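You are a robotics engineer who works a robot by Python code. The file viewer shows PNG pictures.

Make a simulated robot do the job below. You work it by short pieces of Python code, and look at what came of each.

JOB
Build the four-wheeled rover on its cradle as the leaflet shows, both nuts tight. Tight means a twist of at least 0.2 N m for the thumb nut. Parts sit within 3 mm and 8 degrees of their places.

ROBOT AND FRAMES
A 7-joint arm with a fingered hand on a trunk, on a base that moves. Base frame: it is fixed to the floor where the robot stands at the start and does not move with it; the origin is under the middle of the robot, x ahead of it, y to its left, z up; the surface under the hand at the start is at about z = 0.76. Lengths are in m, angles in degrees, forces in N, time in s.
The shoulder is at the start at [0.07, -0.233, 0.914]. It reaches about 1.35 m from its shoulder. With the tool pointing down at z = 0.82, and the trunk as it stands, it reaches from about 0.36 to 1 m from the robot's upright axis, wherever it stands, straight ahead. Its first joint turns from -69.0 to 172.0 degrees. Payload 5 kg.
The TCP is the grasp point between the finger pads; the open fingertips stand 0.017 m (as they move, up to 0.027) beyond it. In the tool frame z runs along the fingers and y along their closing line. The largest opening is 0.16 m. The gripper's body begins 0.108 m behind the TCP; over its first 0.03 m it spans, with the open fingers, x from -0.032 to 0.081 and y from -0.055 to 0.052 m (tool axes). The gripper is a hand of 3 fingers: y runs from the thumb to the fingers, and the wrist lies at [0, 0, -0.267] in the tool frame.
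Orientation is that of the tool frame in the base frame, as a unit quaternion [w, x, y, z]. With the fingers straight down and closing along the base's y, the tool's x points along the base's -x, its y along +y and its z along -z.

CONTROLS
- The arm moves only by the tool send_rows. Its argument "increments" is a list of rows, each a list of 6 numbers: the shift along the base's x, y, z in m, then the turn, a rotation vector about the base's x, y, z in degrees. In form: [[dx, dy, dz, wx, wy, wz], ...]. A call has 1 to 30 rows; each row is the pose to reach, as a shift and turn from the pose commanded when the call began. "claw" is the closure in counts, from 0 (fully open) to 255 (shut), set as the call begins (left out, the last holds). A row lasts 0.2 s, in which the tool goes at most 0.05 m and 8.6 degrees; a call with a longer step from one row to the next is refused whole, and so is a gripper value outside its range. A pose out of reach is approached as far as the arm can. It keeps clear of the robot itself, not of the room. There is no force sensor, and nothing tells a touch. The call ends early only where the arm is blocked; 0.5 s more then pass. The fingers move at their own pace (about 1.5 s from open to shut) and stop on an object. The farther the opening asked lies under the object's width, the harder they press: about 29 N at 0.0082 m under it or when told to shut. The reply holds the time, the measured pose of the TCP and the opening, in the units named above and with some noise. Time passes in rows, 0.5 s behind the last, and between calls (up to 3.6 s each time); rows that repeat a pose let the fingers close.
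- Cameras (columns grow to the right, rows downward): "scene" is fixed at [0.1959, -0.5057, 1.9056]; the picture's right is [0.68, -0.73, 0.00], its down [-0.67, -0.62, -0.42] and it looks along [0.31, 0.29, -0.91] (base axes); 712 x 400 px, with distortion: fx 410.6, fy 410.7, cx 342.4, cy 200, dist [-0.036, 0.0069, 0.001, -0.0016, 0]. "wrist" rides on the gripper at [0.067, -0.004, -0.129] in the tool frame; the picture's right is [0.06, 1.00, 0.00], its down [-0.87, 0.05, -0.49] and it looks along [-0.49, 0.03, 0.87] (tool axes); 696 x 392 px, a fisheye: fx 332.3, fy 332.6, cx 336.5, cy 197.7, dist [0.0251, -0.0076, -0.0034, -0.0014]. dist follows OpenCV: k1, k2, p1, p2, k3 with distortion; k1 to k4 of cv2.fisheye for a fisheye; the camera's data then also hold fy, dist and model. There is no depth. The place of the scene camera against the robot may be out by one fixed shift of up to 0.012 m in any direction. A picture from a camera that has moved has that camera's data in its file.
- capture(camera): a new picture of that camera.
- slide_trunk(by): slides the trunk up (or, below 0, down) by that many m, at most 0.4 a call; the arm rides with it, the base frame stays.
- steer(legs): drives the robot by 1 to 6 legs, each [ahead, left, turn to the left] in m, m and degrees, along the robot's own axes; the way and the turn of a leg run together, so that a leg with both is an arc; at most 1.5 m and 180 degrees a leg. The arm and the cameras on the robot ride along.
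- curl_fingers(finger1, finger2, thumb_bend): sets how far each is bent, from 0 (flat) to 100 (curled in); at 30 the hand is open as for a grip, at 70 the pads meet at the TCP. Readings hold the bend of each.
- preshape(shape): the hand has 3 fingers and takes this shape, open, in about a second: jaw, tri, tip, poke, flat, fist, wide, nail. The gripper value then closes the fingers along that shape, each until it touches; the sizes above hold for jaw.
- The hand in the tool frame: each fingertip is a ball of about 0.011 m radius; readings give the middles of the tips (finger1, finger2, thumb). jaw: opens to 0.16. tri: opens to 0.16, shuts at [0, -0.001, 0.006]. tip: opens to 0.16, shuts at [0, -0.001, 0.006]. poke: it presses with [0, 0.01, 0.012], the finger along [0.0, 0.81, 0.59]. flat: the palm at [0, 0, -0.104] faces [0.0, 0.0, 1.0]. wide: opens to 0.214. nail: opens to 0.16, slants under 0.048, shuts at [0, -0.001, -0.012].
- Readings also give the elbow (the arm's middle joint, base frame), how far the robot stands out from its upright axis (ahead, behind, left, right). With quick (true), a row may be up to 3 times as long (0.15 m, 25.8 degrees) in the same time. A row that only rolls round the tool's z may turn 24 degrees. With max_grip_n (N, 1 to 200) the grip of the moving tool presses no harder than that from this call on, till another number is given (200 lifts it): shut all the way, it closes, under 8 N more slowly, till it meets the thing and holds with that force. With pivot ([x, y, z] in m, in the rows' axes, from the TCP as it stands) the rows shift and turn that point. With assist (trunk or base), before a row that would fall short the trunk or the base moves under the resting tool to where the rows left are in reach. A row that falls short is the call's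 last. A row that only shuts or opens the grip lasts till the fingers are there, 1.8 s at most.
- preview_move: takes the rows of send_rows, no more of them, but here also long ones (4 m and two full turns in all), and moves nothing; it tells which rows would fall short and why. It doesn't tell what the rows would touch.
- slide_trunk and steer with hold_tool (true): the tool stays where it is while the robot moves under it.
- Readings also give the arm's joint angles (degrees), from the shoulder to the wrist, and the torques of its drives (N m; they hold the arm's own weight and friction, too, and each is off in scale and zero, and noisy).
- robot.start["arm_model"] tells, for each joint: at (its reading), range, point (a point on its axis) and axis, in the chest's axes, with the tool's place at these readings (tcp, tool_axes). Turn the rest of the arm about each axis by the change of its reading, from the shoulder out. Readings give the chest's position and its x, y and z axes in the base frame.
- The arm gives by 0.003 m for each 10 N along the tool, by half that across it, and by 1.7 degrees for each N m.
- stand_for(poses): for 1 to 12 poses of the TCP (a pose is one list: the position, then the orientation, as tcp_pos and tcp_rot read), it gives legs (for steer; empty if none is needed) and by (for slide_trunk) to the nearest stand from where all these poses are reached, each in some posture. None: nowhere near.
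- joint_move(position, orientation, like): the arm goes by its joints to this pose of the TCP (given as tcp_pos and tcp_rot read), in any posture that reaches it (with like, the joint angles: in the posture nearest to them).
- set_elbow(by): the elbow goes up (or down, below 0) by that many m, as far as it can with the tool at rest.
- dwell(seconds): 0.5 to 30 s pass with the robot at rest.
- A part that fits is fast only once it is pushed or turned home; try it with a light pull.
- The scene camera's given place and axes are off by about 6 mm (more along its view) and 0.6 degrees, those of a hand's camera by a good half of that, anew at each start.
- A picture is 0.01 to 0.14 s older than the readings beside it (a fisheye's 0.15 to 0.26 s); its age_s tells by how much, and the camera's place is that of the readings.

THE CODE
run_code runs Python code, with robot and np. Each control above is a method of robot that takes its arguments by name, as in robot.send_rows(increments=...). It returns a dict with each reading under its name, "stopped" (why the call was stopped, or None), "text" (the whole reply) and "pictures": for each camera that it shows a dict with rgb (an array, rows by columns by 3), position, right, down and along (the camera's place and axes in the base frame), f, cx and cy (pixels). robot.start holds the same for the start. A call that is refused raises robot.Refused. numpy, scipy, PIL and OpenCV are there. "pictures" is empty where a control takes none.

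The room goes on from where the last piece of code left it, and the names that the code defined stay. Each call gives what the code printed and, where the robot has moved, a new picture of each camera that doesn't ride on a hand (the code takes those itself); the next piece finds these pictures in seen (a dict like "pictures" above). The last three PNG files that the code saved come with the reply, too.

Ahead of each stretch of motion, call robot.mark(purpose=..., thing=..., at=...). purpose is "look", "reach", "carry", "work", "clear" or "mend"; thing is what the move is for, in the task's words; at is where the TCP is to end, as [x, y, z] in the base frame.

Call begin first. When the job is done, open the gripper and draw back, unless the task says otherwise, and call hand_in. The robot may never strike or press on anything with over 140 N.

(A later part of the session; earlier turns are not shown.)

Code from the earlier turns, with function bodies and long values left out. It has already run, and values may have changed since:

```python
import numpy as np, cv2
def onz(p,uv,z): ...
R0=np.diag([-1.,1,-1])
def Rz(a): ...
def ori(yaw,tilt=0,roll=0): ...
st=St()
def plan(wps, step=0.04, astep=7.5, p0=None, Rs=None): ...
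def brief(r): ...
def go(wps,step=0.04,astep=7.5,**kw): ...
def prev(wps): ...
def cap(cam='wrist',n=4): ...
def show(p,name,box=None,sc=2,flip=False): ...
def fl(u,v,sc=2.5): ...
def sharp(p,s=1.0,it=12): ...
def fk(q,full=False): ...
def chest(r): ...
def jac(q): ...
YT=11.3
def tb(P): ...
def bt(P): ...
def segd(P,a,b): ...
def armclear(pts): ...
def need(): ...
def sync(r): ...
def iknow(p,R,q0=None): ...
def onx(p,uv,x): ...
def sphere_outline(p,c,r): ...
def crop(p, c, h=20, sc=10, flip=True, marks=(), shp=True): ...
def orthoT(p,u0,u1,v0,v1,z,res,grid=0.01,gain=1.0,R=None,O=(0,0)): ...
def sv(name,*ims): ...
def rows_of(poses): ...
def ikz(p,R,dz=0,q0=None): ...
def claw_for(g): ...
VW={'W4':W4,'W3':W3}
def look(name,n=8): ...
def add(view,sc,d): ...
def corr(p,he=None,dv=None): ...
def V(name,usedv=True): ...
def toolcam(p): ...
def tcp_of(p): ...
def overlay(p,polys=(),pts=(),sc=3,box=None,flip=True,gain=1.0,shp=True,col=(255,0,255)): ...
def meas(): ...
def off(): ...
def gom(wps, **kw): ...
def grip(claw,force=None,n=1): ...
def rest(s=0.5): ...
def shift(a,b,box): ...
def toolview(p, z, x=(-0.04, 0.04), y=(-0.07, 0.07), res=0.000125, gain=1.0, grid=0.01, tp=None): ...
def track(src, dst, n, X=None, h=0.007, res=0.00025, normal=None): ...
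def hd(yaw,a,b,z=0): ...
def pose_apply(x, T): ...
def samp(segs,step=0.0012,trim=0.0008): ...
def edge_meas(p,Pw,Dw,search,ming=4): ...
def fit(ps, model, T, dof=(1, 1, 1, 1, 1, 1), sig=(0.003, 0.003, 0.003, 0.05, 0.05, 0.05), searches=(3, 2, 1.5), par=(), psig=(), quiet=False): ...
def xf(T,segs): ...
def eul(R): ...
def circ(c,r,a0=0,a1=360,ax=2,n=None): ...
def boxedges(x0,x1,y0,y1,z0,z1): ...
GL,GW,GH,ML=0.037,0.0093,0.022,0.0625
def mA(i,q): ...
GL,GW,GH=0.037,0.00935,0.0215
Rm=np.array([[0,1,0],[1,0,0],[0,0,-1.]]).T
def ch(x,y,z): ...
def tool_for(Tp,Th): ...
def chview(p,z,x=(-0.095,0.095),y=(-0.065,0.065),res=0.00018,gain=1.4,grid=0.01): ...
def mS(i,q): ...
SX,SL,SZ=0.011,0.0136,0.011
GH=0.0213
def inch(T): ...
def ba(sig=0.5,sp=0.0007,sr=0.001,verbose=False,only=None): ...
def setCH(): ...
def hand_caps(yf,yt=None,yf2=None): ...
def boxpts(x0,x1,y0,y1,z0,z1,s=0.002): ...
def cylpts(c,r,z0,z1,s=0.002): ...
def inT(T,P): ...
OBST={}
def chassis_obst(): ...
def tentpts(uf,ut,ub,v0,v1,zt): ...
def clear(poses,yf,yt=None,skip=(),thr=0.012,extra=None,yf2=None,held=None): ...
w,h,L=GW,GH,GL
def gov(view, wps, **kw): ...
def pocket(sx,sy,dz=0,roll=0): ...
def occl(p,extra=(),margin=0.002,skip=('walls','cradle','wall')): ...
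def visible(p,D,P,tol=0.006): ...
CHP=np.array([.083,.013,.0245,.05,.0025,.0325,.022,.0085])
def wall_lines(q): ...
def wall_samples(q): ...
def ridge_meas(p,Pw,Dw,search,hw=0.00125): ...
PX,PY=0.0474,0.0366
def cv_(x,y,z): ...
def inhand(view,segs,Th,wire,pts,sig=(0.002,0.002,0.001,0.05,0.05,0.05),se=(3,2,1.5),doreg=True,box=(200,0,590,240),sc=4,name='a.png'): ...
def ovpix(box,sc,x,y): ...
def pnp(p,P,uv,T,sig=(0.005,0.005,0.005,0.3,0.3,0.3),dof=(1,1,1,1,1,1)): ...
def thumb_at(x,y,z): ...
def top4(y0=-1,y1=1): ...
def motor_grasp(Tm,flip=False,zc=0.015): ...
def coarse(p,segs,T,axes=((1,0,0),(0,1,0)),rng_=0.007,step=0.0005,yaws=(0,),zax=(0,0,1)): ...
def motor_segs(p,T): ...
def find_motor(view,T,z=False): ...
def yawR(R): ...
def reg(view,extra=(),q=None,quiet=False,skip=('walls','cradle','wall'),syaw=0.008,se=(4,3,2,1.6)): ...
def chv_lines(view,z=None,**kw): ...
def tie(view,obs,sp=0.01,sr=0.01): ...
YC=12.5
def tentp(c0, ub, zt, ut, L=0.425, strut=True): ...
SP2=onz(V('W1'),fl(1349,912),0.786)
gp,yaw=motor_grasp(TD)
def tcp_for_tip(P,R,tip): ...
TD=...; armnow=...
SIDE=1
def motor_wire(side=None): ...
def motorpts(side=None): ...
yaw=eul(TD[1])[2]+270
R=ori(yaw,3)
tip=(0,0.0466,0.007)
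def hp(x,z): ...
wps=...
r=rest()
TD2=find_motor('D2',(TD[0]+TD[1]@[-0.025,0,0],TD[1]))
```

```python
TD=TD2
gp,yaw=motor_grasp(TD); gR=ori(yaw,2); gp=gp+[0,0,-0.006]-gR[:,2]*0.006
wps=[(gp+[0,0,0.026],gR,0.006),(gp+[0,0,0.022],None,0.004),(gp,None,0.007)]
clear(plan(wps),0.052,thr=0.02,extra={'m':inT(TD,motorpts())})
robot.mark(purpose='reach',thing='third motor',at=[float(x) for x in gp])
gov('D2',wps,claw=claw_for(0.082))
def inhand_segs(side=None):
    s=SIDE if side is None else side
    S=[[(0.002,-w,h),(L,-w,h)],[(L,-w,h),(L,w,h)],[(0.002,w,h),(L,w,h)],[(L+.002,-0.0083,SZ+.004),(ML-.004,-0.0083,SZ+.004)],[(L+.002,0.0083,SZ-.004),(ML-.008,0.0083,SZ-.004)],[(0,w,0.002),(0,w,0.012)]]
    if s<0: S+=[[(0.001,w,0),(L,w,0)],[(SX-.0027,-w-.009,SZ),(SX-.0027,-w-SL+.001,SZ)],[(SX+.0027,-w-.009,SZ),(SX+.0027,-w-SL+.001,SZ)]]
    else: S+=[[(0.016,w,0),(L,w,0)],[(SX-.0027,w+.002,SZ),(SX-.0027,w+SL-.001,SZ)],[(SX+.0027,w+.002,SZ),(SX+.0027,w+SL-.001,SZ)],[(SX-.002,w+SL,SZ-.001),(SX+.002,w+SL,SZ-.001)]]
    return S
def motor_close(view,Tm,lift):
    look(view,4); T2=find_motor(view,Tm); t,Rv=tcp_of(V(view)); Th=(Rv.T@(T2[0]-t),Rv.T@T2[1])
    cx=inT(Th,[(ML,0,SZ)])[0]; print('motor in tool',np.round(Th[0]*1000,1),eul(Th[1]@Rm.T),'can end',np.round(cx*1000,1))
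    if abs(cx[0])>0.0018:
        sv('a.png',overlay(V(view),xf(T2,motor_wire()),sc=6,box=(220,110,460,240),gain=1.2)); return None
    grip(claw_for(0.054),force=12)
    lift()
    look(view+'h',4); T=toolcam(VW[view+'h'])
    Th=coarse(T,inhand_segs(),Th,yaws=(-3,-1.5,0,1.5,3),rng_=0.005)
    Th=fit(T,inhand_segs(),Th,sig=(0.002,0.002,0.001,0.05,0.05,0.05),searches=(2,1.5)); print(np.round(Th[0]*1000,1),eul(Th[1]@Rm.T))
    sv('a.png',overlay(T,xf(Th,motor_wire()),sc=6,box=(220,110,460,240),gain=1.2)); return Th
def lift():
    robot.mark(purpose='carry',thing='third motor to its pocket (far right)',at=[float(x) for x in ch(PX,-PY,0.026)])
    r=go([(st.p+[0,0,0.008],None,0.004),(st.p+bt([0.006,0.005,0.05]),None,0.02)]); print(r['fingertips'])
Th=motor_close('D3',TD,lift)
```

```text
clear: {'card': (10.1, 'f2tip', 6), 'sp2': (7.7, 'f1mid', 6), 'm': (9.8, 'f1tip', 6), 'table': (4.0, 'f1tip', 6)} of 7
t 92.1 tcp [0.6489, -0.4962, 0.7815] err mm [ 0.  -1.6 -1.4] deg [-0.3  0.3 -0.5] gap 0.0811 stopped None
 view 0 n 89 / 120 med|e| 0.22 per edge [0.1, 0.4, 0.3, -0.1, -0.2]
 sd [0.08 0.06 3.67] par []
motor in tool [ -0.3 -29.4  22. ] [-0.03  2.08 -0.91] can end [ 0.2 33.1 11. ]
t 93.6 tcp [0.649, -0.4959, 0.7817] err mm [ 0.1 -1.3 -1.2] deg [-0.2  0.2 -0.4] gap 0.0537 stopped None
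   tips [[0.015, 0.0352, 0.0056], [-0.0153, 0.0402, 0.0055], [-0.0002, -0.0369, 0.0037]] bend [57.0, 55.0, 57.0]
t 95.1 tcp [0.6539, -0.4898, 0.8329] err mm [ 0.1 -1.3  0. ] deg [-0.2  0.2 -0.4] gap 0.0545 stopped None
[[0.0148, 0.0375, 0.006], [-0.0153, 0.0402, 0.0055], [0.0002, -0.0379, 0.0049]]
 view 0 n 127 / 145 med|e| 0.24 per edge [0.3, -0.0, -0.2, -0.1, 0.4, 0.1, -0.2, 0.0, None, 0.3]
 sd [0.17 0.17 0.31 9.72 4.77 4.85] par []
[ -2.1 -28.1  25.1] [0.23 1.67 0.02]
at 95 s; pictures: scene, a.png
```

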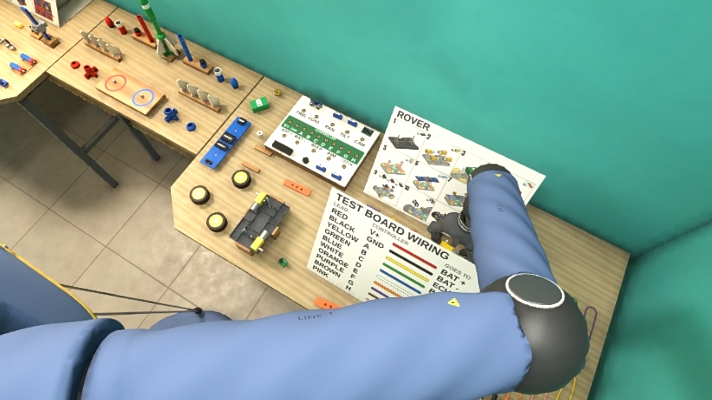

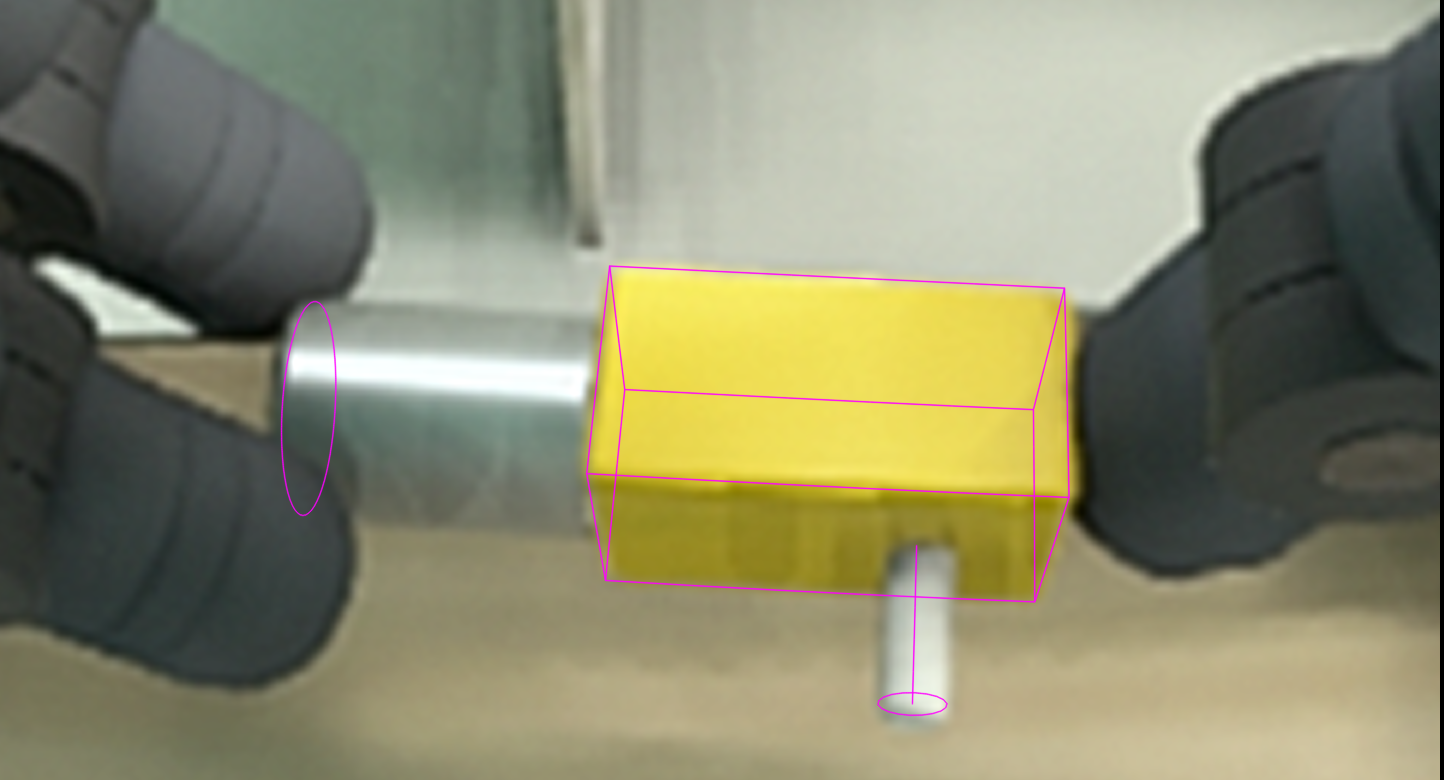

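```python
def inhand(view,segs,Th,wire,pts,dof=(1,1,0,1,1,1),sig=(0.002,0.002,0.001,0.01,0.02,0.03),se=(3,2,1.5),doreg=True,box=(200,0,590,240),sc=4,name='a.png',extra_wire=()):
    W=VW[view];T=toolcam(W)
    Th2=fit(T,segs,Th,dof=dof,sig=sig,searches=se); print(' in hand',np.round(Th2[0]*1000,1),'turned',eul(Th2[1]@Th[1].T))
    t,Rv=tcp_of(V(view)); Tw=(t+Rv@Th2[0],Rv@Th2[1])
    if doreg:
        reg(view,[inT(Tw,pts)]); t,Rv=tcp_of(V(view)); Tw=(t+Rv@Th2[0],Rv@Th2[1])
    print(' part in chassis',inch(Tw),'tcp',inch((t,Rv))[0])
    sv(name,overlay(V(view),xf(Tw,wire)+xf(st.CH,wall_lines(CHP))+list(extra_wire),sc=sc,box=box,gain=1.3))
    return Th2,Tw
Th=fit(toolcam(VW['D3h']),inhand_segs(),(np.array([-0.001,-0.0285,0.0225]),Th[1]),dof=(1,1,0,1,1,1),sig=(0.002,0.002,0.001,0.01,0.02,0.03),searches=(2,1.5)); print(np.round(Th[0]*1000,1),eul(Th[1]@Rm.T))
p,R=tool_for(pocket(1,-1,0.0135),Th); print(inch((p,R@R0.T)))
wps=[(bt([0.56,-0.55,0.90]),None),(bt([0.565,-0.35,0.92]),None),(bt([0.545,-0.19,0.92]),ori(168,2)),(bt([0.44,-0.15,0.915]),ori(115)),(p+[0,0,0.055],R),(p+[0,0,0.008],R,0.016),(p,R,0.008)]
clear(plan(wps),0.038,held=inT(Th,motorpts()),thr=0.025)
r=prev(wps)
if 'every row' in r['text']:
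    r=go(wps,astep=8.4); r=rest(); brief(r); print(r['fingertips'],r['joint angles'])
    look('D4'); Th,Tw=inhand('D4',inhand_segs(),Th,motor_wire(),motorpts(),box=(200,40,640,280),sc=3.6,extra_wire=xf(pocket(-1,-1),motor_wire(-1))+xf(pocket(1,1),motor_wire(-1))); print('target',inch(pocket(1,-1)))
```

```text
view 0 n 106 / 145 med|e| 0.29 per edge [0.7, -0.3, -0.1, 0.1, 0.0, None, -0.2, -1.2, 0.2, 0.3]
 sd [0.13 0.16 7.9  4.46 4.38] par []
[ -1.4 -28.7  22.5] [ 0.76  1.24 -0.34]
(array([ 50.2, -38.3,  36.3]), array([ 0.76, -1.23, 89.64]))
  clear: {'studs': (24.3, 'held', 27), 'pins': (9.3, 'held', 27), 'walls': (5.0, 'held', 27), 'cradle': (10.7, 'held', 27), 'motNR': (19.2, 'f2tip', 27)} of 28
every row is in reach
fingertips at the last pose, as now bent (base frame): [[0.378, -0.086, 0.831], [0.369, -0.057, 0.832], [0.448, -0.056, 0.831]]
t 100.9 tcp [0.41, -0.0633, 0.8367] err mm [-0.9 -0.7 -0.3] deg [-0.   0.2  0.1] gap 0.0533 stopped None
t 101.4 tcp [0.4099, -0.0635, 0.8368] err mm [-1.  -0.9 -0.2] deg [-0.   0.2  0.1] gap 0.0533 stopped None
[[0.0157, 0.0384, 0.0063], [-0.0144, 0.0371, 0.0061], [-0.0004, -0.0387, 0.0035]] [72.4, 37.0, -110.2, 108.1, -63.5, -21.5, -21.2]
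 view 0 n 34 / 145 med|e| 0.3 per edge [None, None, -0.1, 0.0, None, -0.0, None, None, None, None]
 sd [ 0.4   0.21  9.71 12.36  7.34] par []
 in hand [  0.5 -29.4  22.5] turned [0.12 1.16 0.77]
 reg D4 n 51 / 79 med 0.18 dv(ch axes) [-0.6  0.3 -0.6] [-0.01 -0.    0.01  0.19]
 part in chassis (array([ 78.4, -37.3,  11.7]), array([1.2500e+00, 2.0000e-02, 1.7964e+02])) tcp [ 49.3 -37.3  34.6]
target (array([ 78.6, -36.6,   0. ]), array([  0.,   0., 180.]))
at 101 s; pictures: scene, a.png
```

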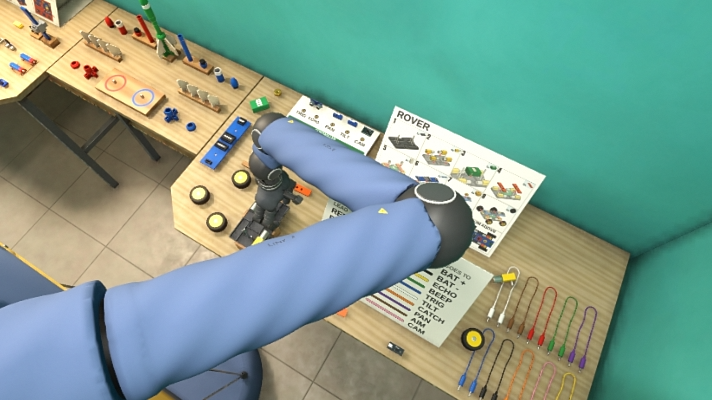

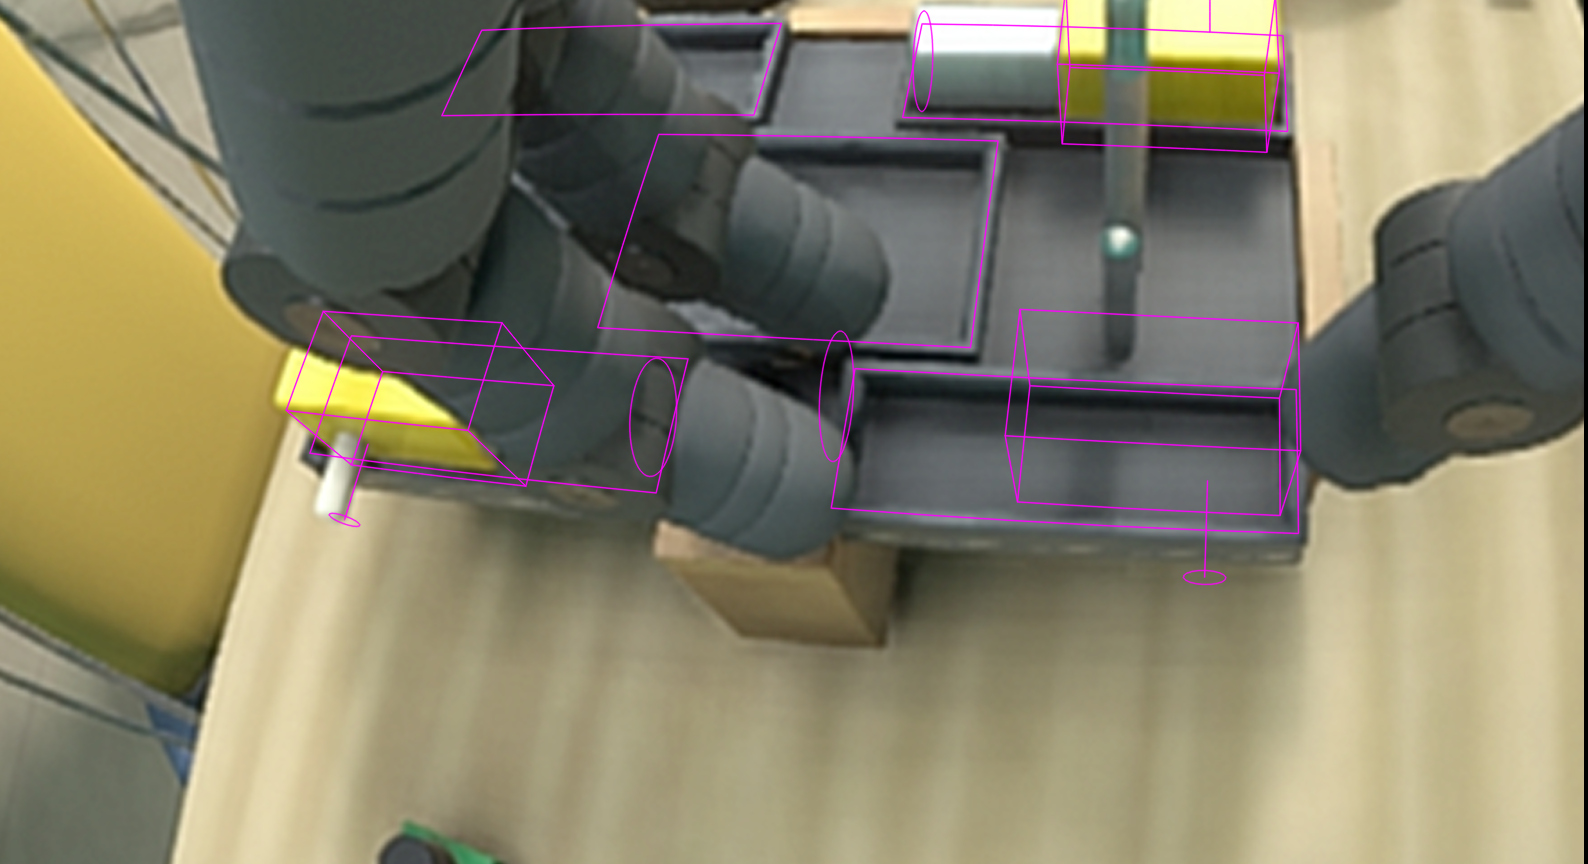

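```python
show(sharp(VW['D4'],0.9,8),'w.png',flip=True,sc=2.2)
S4=cap('scene',12); show(sharp(S4,0.6,5),'s.png',box=(200,120,560,380),sc=4.4)
```

```text
at 101 s; pictures: w.png, s.png
```

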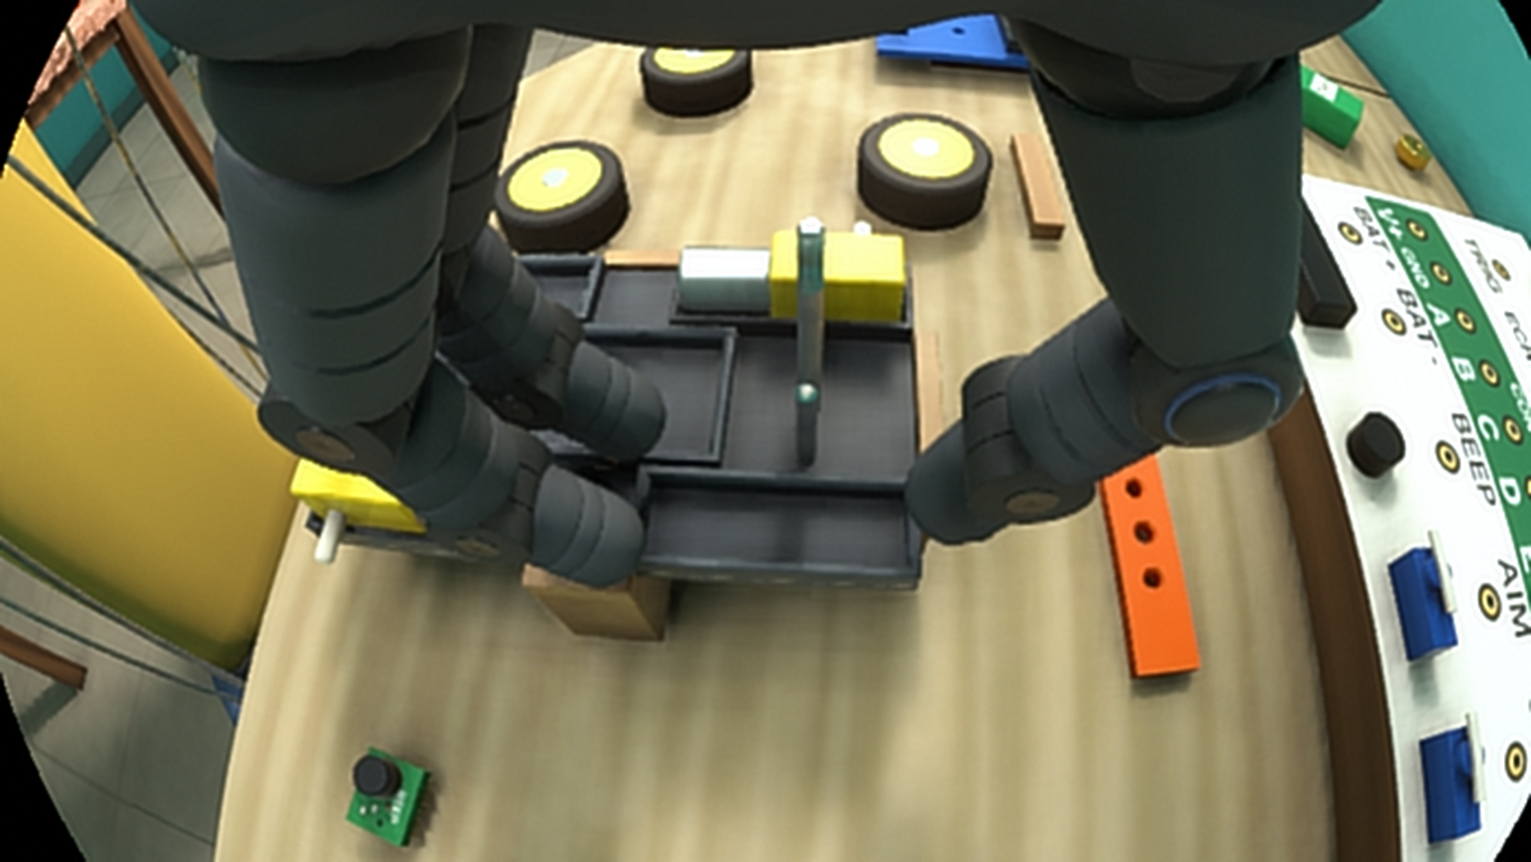

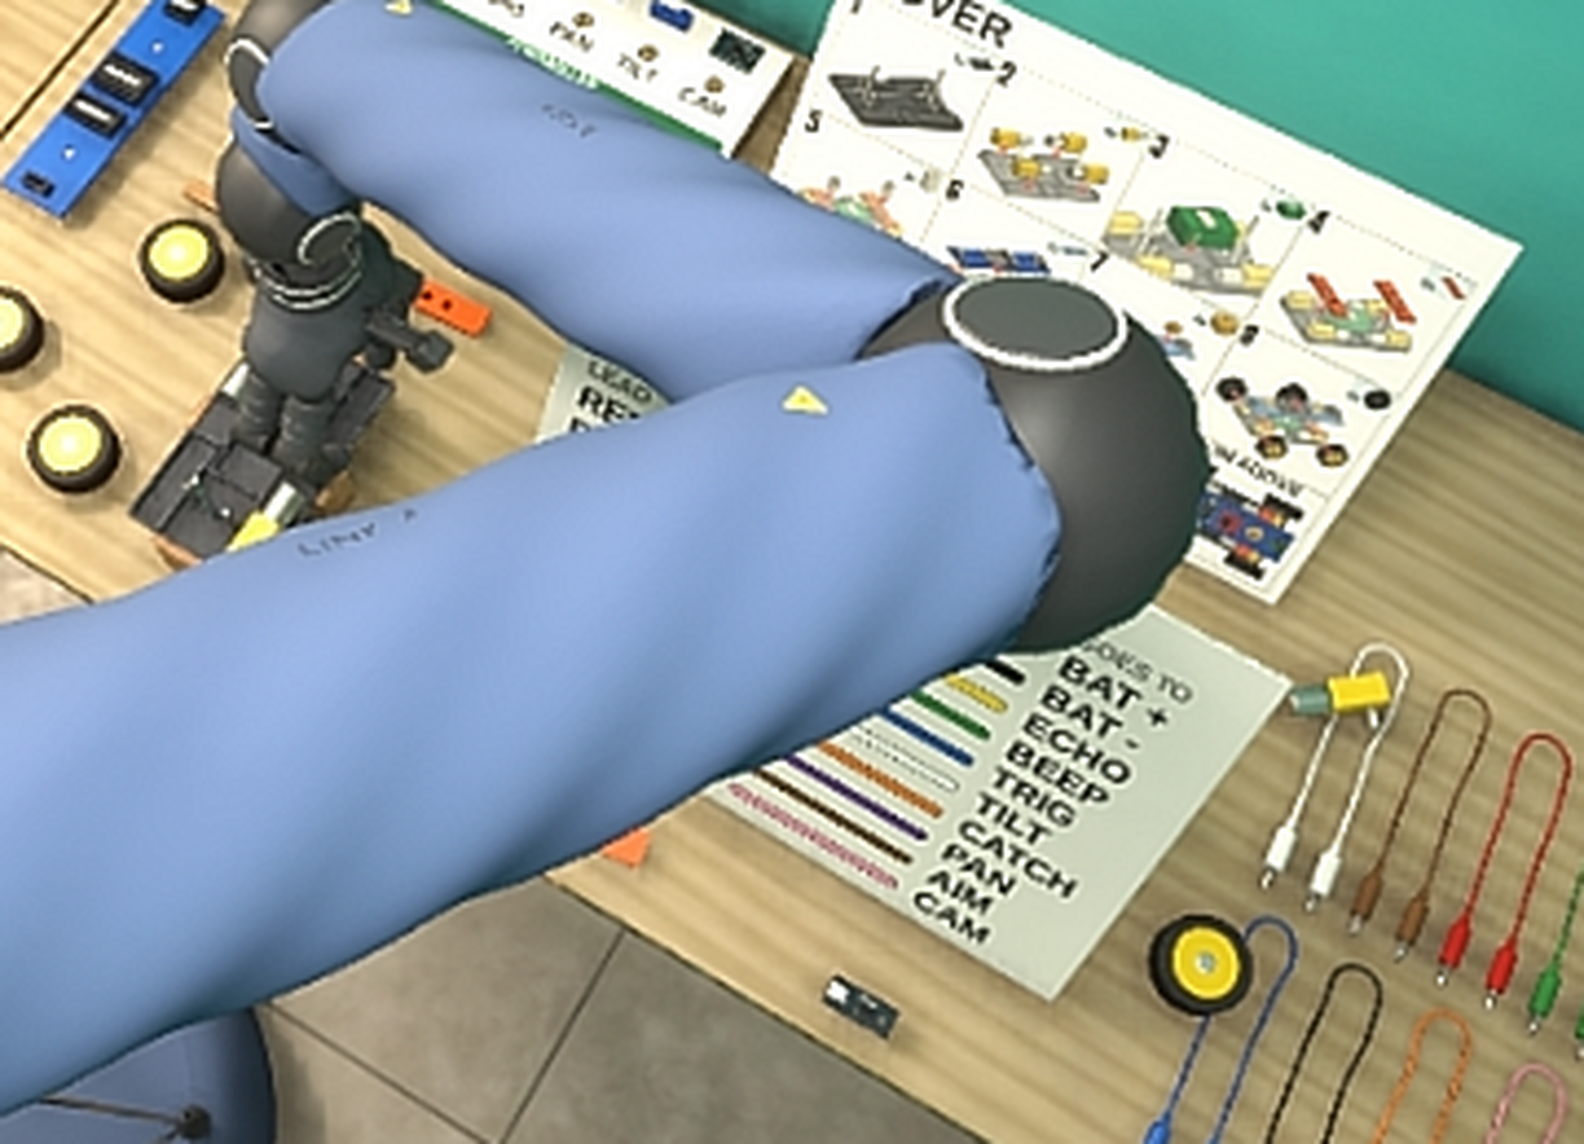

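```python
reg('D4')
t,Rv=tcp_of(V('D4')); th=np.array(VW['D4']['rd']['fingertips'][2])
wps=[(t+cv_(-5,-6,26),None,0.015),(thumb_at(-56,-43,56),None),(thumb_at(-56,-37,42),None,0.008),(thumb_at(-56,-37,29.5),None,0.003)]
clear(plan(wps,p0=t,Rs=Rv),0.038,0.0387)
robot.mark(purpose='work',thing='first motor (press it home)',at=[float(x) for x in wps[-1][0]])
r=gov('D4',wps); print(r['fingertips'],r['joint torques'])
look('P1',4); reg('P1'); t,Rv=tcp_of(V('P1')); print('thumb',inch((t+Rv@np.array(r['fingertips'][2]),Rv))[0])
sv('a.png',overlay(V('P1'),xf(pocket(-1,-1),motor_wire(-1))+xf(st.CH,wall_lines(CHP)),sc=5,box=(60,80,360,260),gain=1.3))
```

```text
reg D4 n 73 / 112 med 0.32 dv(ch axes) [-0.6  0.1 -0.6] [-0.01 -0.01  0.01  0.3 ]
  clear: {'pins': (8.0, 'thtip', 10), 'walls': (10.5, 'thtip', 12), 'motNR': (-8.8, 'thtip', 12)} of 13
t 104.3 tcp [0.2707, -0.0951, 0.8448] err mm [ 0.4 -1.   8.8] deg [ 0.2 -1.  -0.1] gap 0.0536 stopped None
[[0.0157, 0.0384, 0.0063], [-0.0144, 0.0371, 0.0061], [0.0004, -0.0374, 0.0035]] [26.78, 3.02, 9.4, 7.24, -0.17, 0.34, 0.55]
 reg P1 n 76 / 128 med 0.37 dv(ch axes) [-1.   0.7 -1.5] [-0.02  0.02  0.02  0.38]
thumb [-56.6 -39.9  37.8]
at 104 s; pictures: scene, a.png
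```

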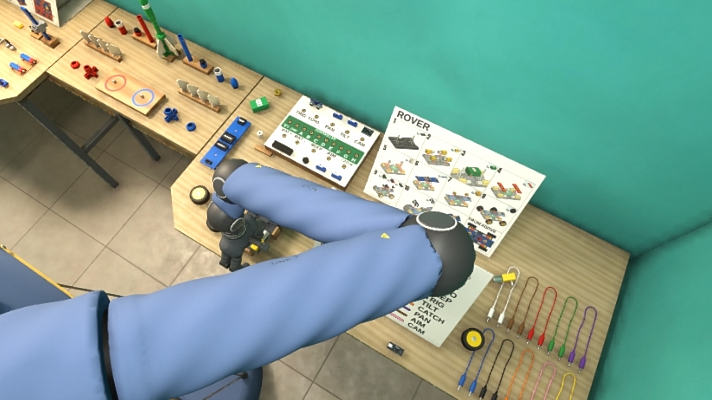

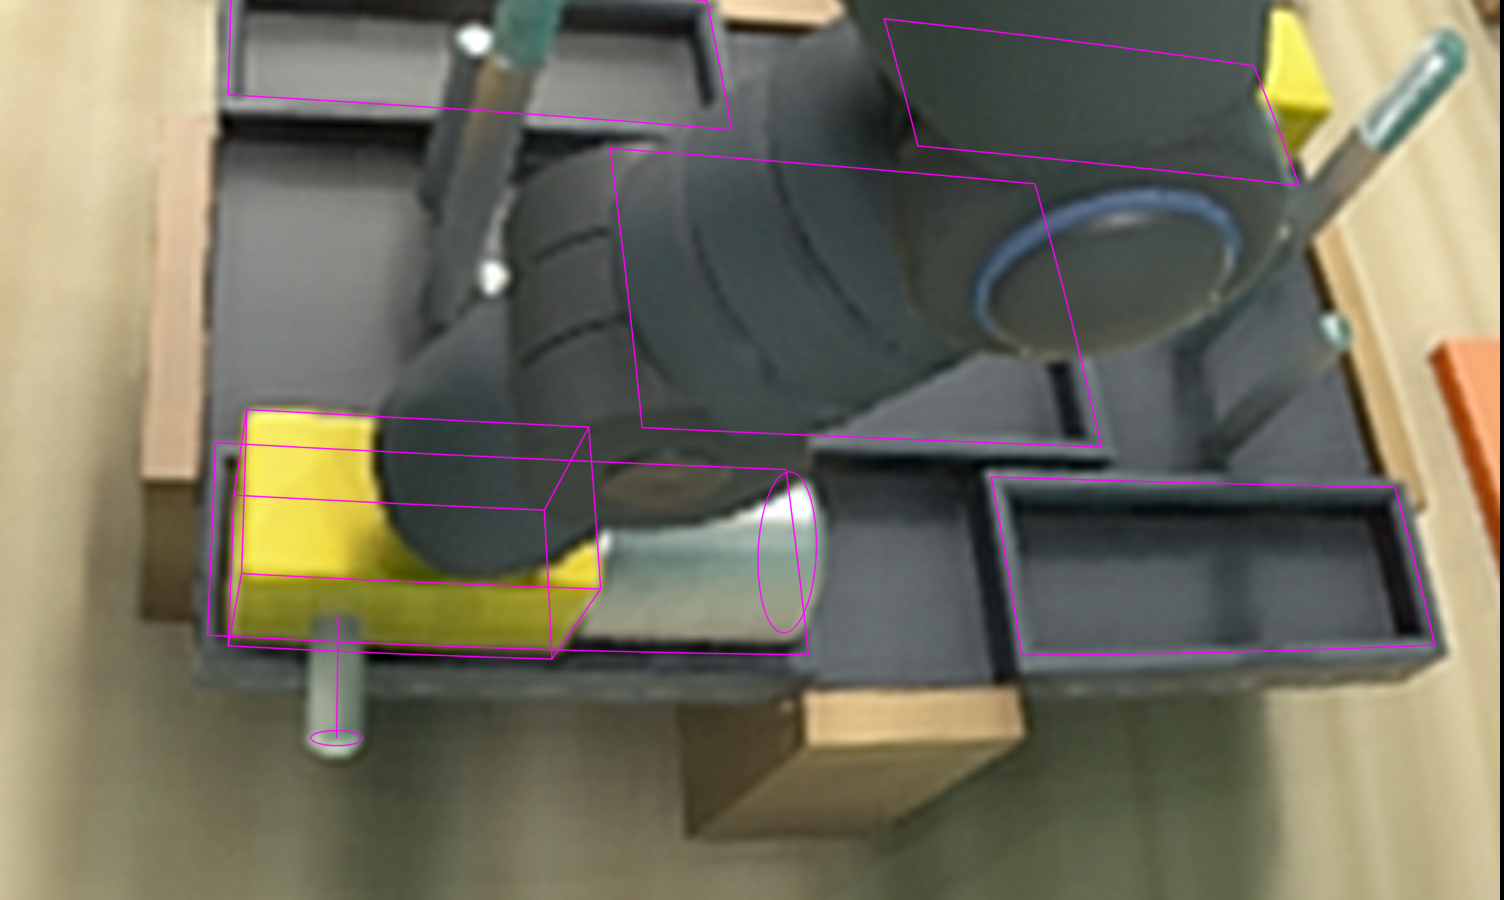

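```python
robot.mark(purpose='clear',thing='first motor',at=[float(x) for x in st.p+cv_(40,-10,75)])
go([(st.p+cv_(0,0,25),None,0.012),(st.p+cv_(45,-12,80),ori(112))],claw=claw_for(0.09)); r=rest(); brief(r)
OBST['motNR']=inT(pocket(-1,-1,0.002),motorpts(-1));OBST['motFL']=inT(pocket(1,1,0.002),motorpts(-1))
look('P2'); reg('P2')
sv('a.png',overlay(V('P2'),xf(pocket(-1,-1,0.002),motor_wire(-1))+xf(pocket(1,1,0.002),motor_wire(-1))+xf(st.CH,wall_lines(CHP)),sc=5.5,box=(110,40,400,220),gain=1.3))
```

```text
t 106.3 tcp [0.317, -0.0968, 0.9168] err mm [ 0.1 -0.8  0.8] deg [ 0.1  0.5 -0.2] gap 0.0915 stopped None
t 106.8 tcp [0.317, -0.097, 0.9168] err mm [ 0.1 -1.   0.8] deg [ 0.1  0.5 -0.2] gap 0.0915 stopped None
 reg P2 n 110 / 178 med 0.2 dv(ch axes) [-0.3  0.4 -0.3] [-0.    0.    0.01  0.24]
at 107 s; pictures: scene, a.png
```

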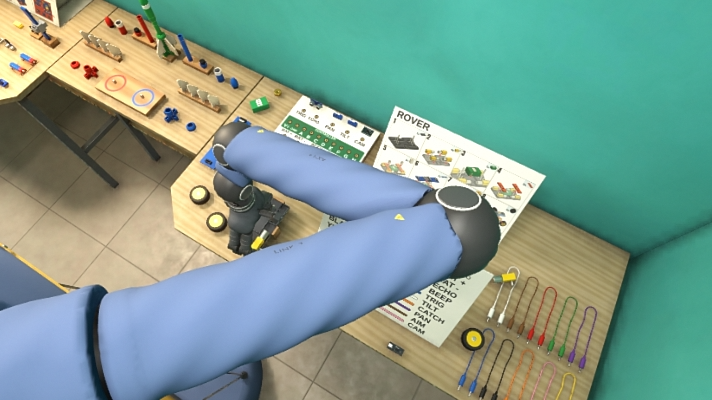

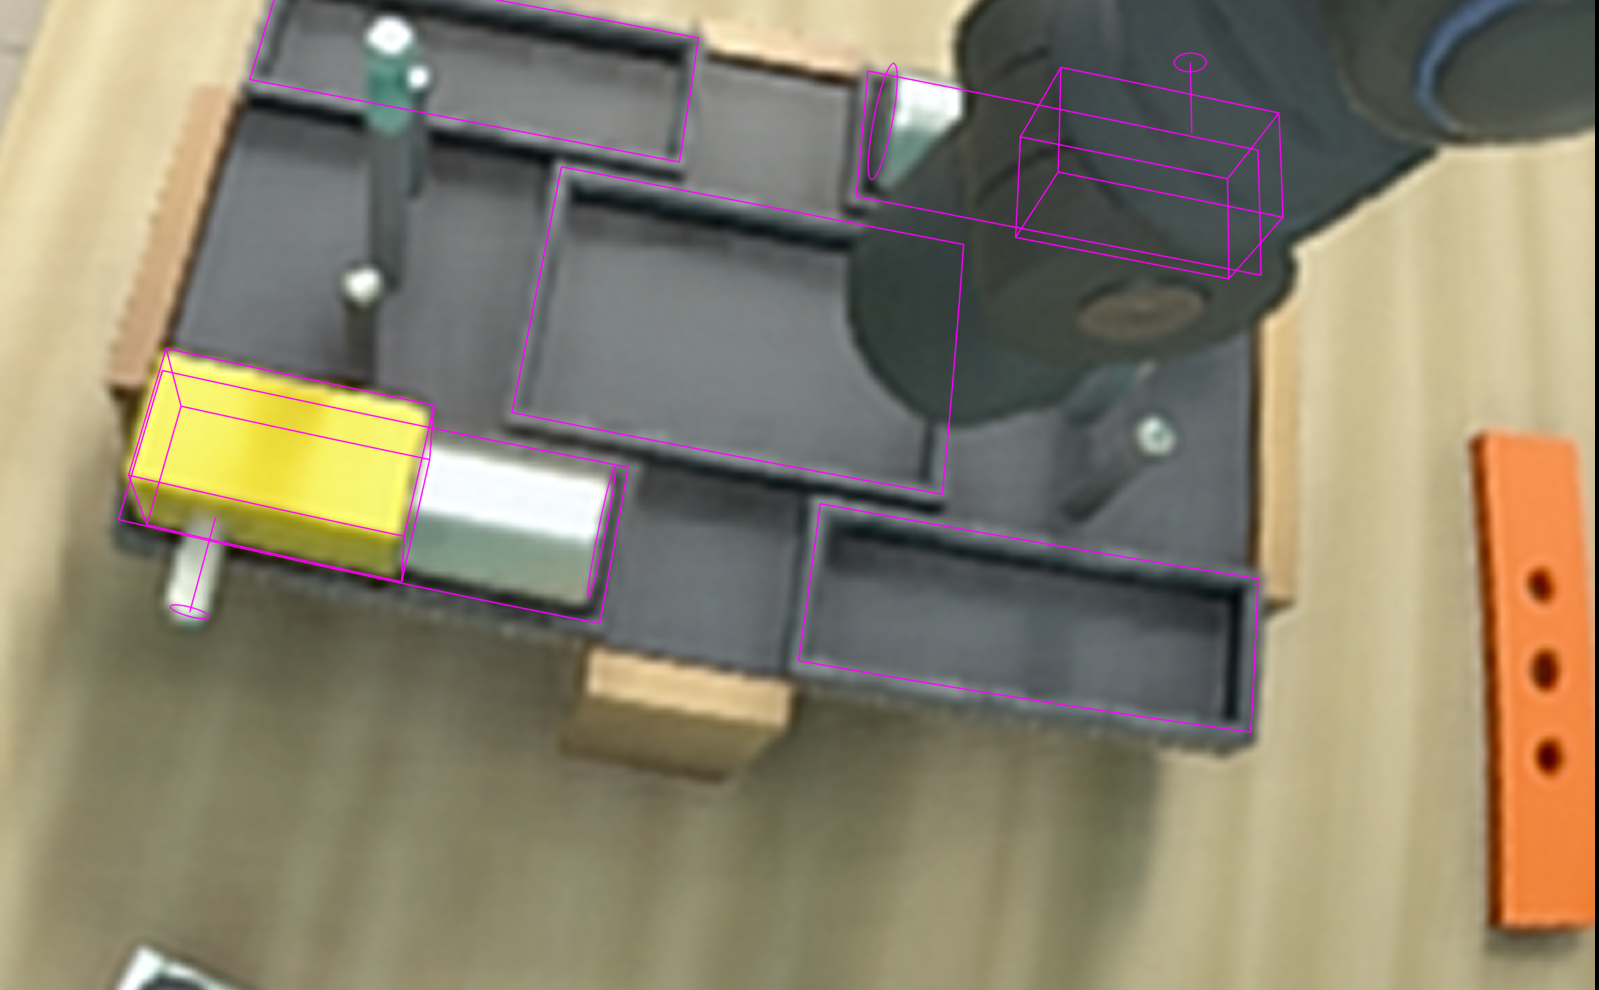

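```python
for v in('P1','D4','B6','A16','B4','B5'): reg(v,quiet=True)
def mm(ps,T,S):
    T=fit([V(v) for v in ps],lambda i,q:S[i],T,dof=(1,1,1,0,0,1),searches=(3,2,1.5),quiet=True); print(ps,inch(T)); return T
full=top4()
mm(['B6','D4'],pocket(1,1,0.002),[full,[[(0,w,h),(0.018,w,h)],[(0.028,w,h),(L,w,h)],[(L,-w,h),(L,w,h)],[(0,-w,h),(0,w,h)]]])
mm(['B6','P2'],pocket(-1,-1,0.003),[full,full])
mm(['A16','P2'],pocket(-1,-1,0.003),[full,full])
mm(['B6','A16'],pocket(-1,-1,0.003),[full,full])
mm(['B6','D4'],pocket(-1,-1,0.003),[full,[[(0,-w,h),(0.025,-w,h)],[(0,-w,h),(0,0.005,h)]]])
mm(['P1','P2'],pocket(-1,-1,0.002),[[[(0,-w,h),(L,-w,h)],[(0,-w,h),(0,w,h)],[(0,w,h),(0.012,w,h)]],full]);
```

```text
['B6', 'D4'] (array([78.5, 36.2,  3.3]), array([   0.  ,    0.  , -179.52]))
['B6', 'P2'] (array([-79.4, -36.4,   0.4]), array([ 0.  ,  0.  , -0.28]))
['A16', 'P2'] (array([-79.4, -36.7,   1.3]), array([ 0.  ,  0.  , -0.15]))
['B6', 'A16'] (array([-78.6, -36.2,   4.8]), array([ 0.,  0., -1.]))
['B6', 'D4'] (array([-79.9, -36.2,   2.4]), array([ 0.  ,  0.  , -0.97]))
['P1', 'P2'] (array([-79.5, -36.1,  -0.7]), array([0.  , 0.  , 0.01]))
at 107 s; pictures: none, as the robot has not moved
```

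```python
R=ori(184,3)
wps=[(bt([0.42,-0.15,0.94]),ori(140)),(bt([0.54,-0.2,0.95]),ori(175,3)),(bt([0.56,-0.42,0.93]),R)]
clear(plan(wps),0.056,thr=0.03)
robot.mark(purpose='mend',thing='third motor (dropped between the cards)',at=[float(x) for x in wps[-1][0]])
r=go(wps,astep=8.4); r=rest(); brief(r); armnow()
look('D5'); show(sharp(VW['D5'],0.9,8),'w.png',flip=True,sc=2.3)
sv('a.png',orthoT(sharp(V('D5'),0.9,8),0.44,0.66,-0.84,-0.30,0.775,0.00035,0.02))
```

```text
clear: {'card': (27.8, 'f1prox', 6)} of 15
t 110.9 tcp [0.6305, -0.3043, 0.9302] err mm [-0.9 -2.2  0.2] deg [-0.1 -0.1 -0.2] gap 0.0915 stopped None
t 111.4 tcp [0.6306, -0.3039, 0.9301] err mm [-0.8 -1.8  0.1] deg [-0.1 -0.1 -0.2] gap 0.0915 stopped None
arm clear 0.108
at 111 s; pictures: scene, w.png, a.png
```

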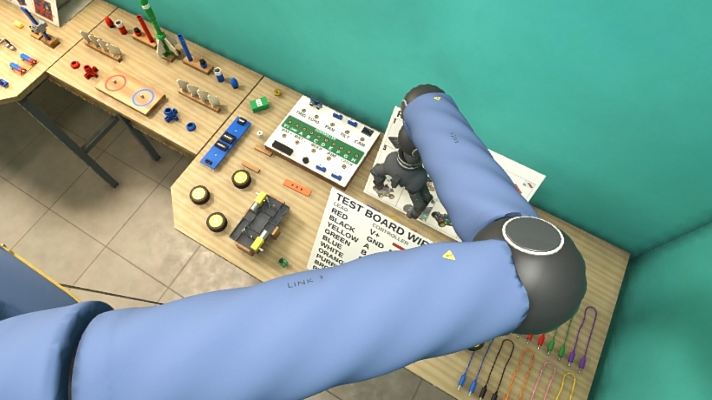

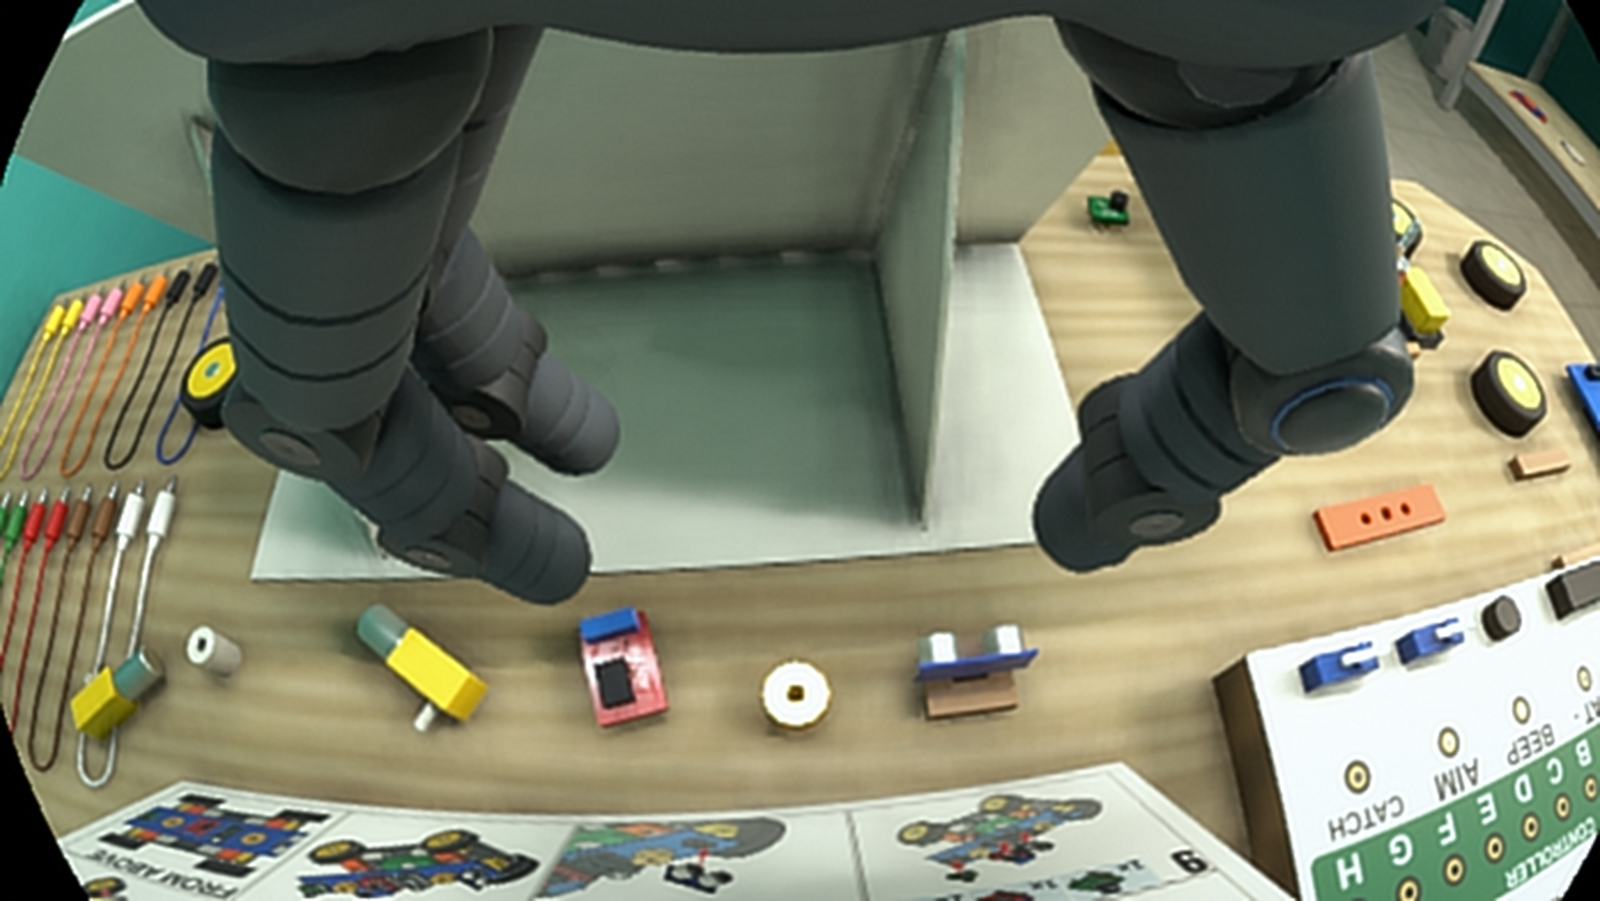

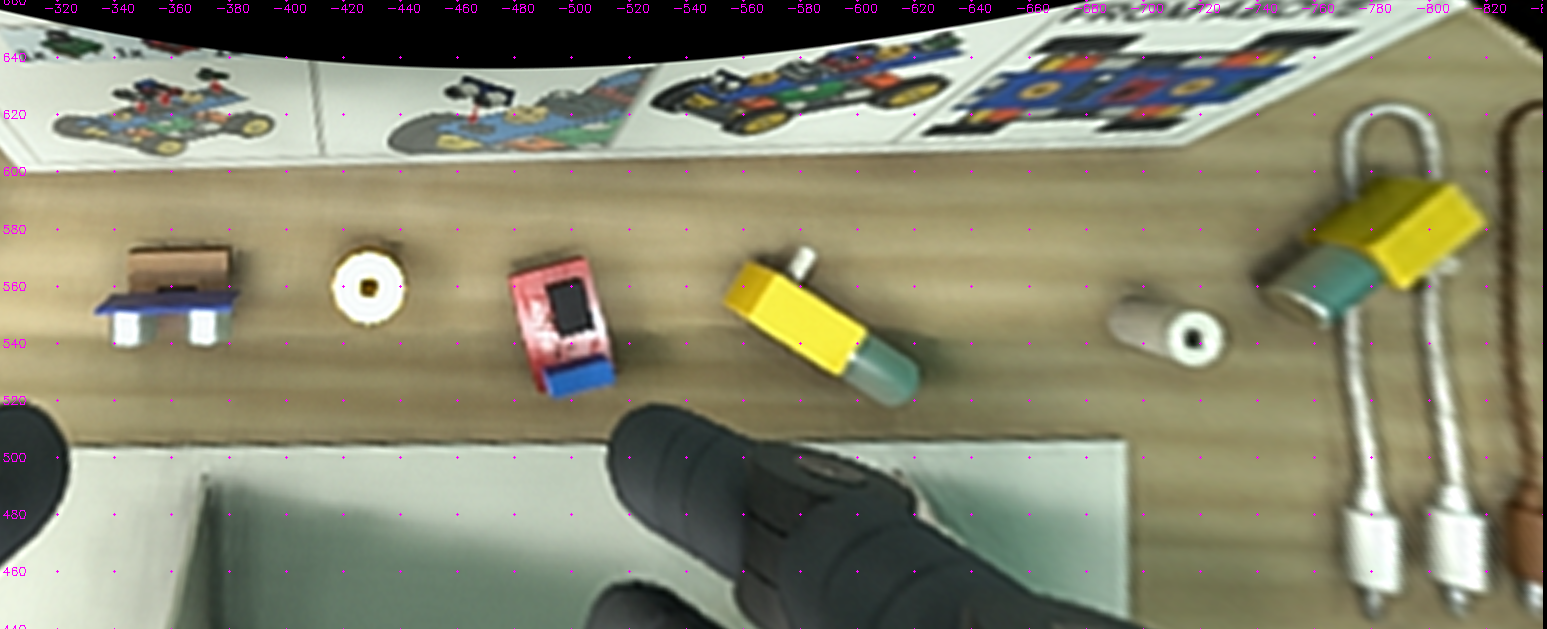

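```python
def tentp(c0,ub,zt,ut,L=0.425):
    R=Rz(YC-YT);P=[]
    for v in np.linspace(0,-L,86):
        for t in np.linspace(0,1,62): P.append([ut*t,v,0.76+(zt-0.76)*t])
        for t in np.linspace(0,ub,30): P.append([t,v,0.762])
    for v in(-0.086,-0.335):
        for t in np.linspace(0,1,50):
            for s in np.linspace(0,1,30): P.append([(0.188+(ut*0.9-0.188)*t)*s+ut*0.9*t*(1-s),v,0.76+(zt-0.76)*0.9*t])
    return bt(np.array(P)@R.T+[c0[0],c0[1],0])
OBST['card']=tentp((0.302,-0.286),0.197,1.029,0.157); OBST['leaflet']=tentp((0.601,-0.299),0.195,1.031,0.152)
OB=np.r_[OBST['card'][::5],OBST['leaflet'][::5]]
OBST['red']=bt(boxpts(.523,.568,-.513,-.478,.76,.782))
TD=find_motor('D5',(bt([0.559,-0.561,0.76]),Rz(YT-121))); print(tb(TD[0]),eul(TD[1]))
sv('b.png',overlay(V('D5'),xf(TD,motor_wire()),sc=8,box=(460,55,560,145)))
gp,yaw=motor_grasp(TD,flip=True); print(gp,yaw); gR=ori(yaw,-3)
gp=gp+[0,0,-0.006]-gR[:,2]*0.006
wps=[(bt([0.58,-0.47,0.945]),ori(110)),(bt([0.585,-0.53,0.94]),ori(30)),(bt([0.58,-0.575,0.89]),gR),(gp+bt([0.004,0,0.05]),gR,0.03),(gp+[0,0,0.033],gR,0.008)]
clear(plan(wps+[(gp,gR,0.01)]),0.054,thr=0.035,extra={'m':inT(TD,motorpts())})
print(ikz(gp,gR,0,[80,50,-120,70,-50,10,50]))
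r=prev(wps+[(gp,gR)])
```

```text
view 0 n 90 / 90 med|e| 0.15 per edge [-0.2, -0.1, 0.1, 0.1]
 sd [0.13 0.11 6.03] par []
[ 0.55824476 -0.56332517  0.76      ] [   0.      0.   -111.05]
[ 0.64622181 -0.47311729  0.781     ] -21.049999999999997
  clear: {'card': (3.4, 'thtip', 37), 'leaflet': (16.3, 'f2tip', 37), 'red': (8.1, 'f1mid', 37), 'm': (12.0, 'f2tip', 37), 'table': (3.7, 'f2tip', 37)} of 38
([64, 55, -99, 67, -59, -1, 47], True, 0.035)
every row is in reach
fingertips at the last pose, as now bent (base frame): [[0.653, -0.417, 0.774], [0.68, -0.428, 0.773], [0.626, -0.527, 0.775]]
at 111 s; pictures: scene, b.png
```

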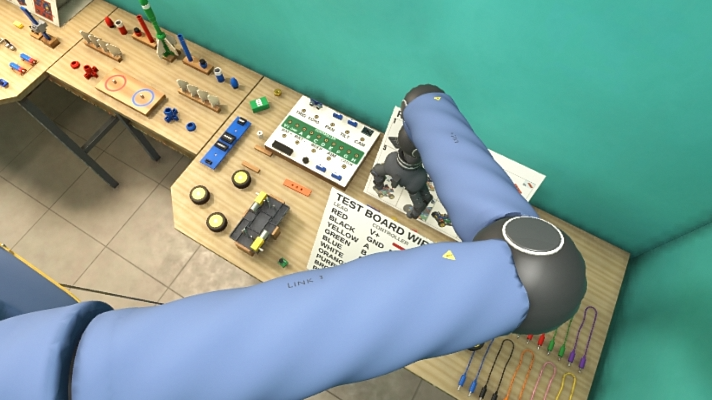

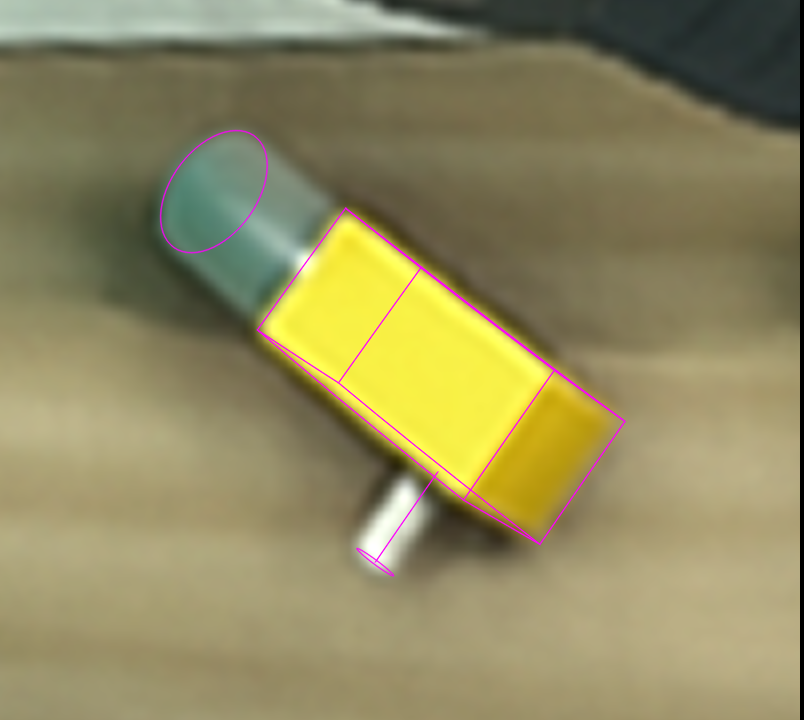

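```python
b=clear(plan(wps),0.054,thr=0.04)
if min(v[0] for v in b.values())>0.015:
    r=go(wps,astep=8.4,claw=claw_for(0.084)); r=rest(); brief(r); armnow(); print(r['fingertips'],r['joint angles'])
    look('D6'); TD=find_motor('D6',TD); print(tb(TD[0]),eul(TD[1]))
    sv('a.png',overlay(V('D6'),xf(TD,motor_wire()),sc=2.3,gain=1.2))
```

```text
clear: {'card': (19.4, 'thtip', 33), 'leaflet': (33.4, 'f2tip', 33), 'red': (25.4, 'f1tip', 33), 'table': (36.7, 'f2tip', 33)} of 34
t 117.9 tcp [0.6498, -0.4726, 0.8249] err mm [ 0.7  0.1 -0.4] deg [ 0.4 -0.  -0.3] gap 0.0831 stopped None
t 118.8 tcp [0.6466, -0.4745, 0.812] err mm [ 0.1 -1.3 -2. ] deg [ 0.4 -0.  -0.3] gap 0.0831 stopped None
t 119.3 tcp [0.6464, -0.4753, 0.8112] err mm [-0.1 -2.1 -2.8] deg [ 0.3 -0.1 -0.3] gap 0.0831 stopped None
arm clear 0.034
[[0.0144, 0.0518, 0.0071], [-0.0149, 0.0524, 0.0065], [0.0003, -0.0536, 0.005]] [63.0, 57.1, -92.3, 70.5, -63.2, -3.3, 46.8]
 view 0 n 90 / 107 med|e| 0.23 per edge [0.1, 0.8, -0.2, -0.2, 0.5]
 sd [0.08 0.08 4.11] par []
[ 0.55755794 -0.56470269  0.76      ] [   0.      0.   -110.37]
at 119 s; pictures: scene, a.png
```

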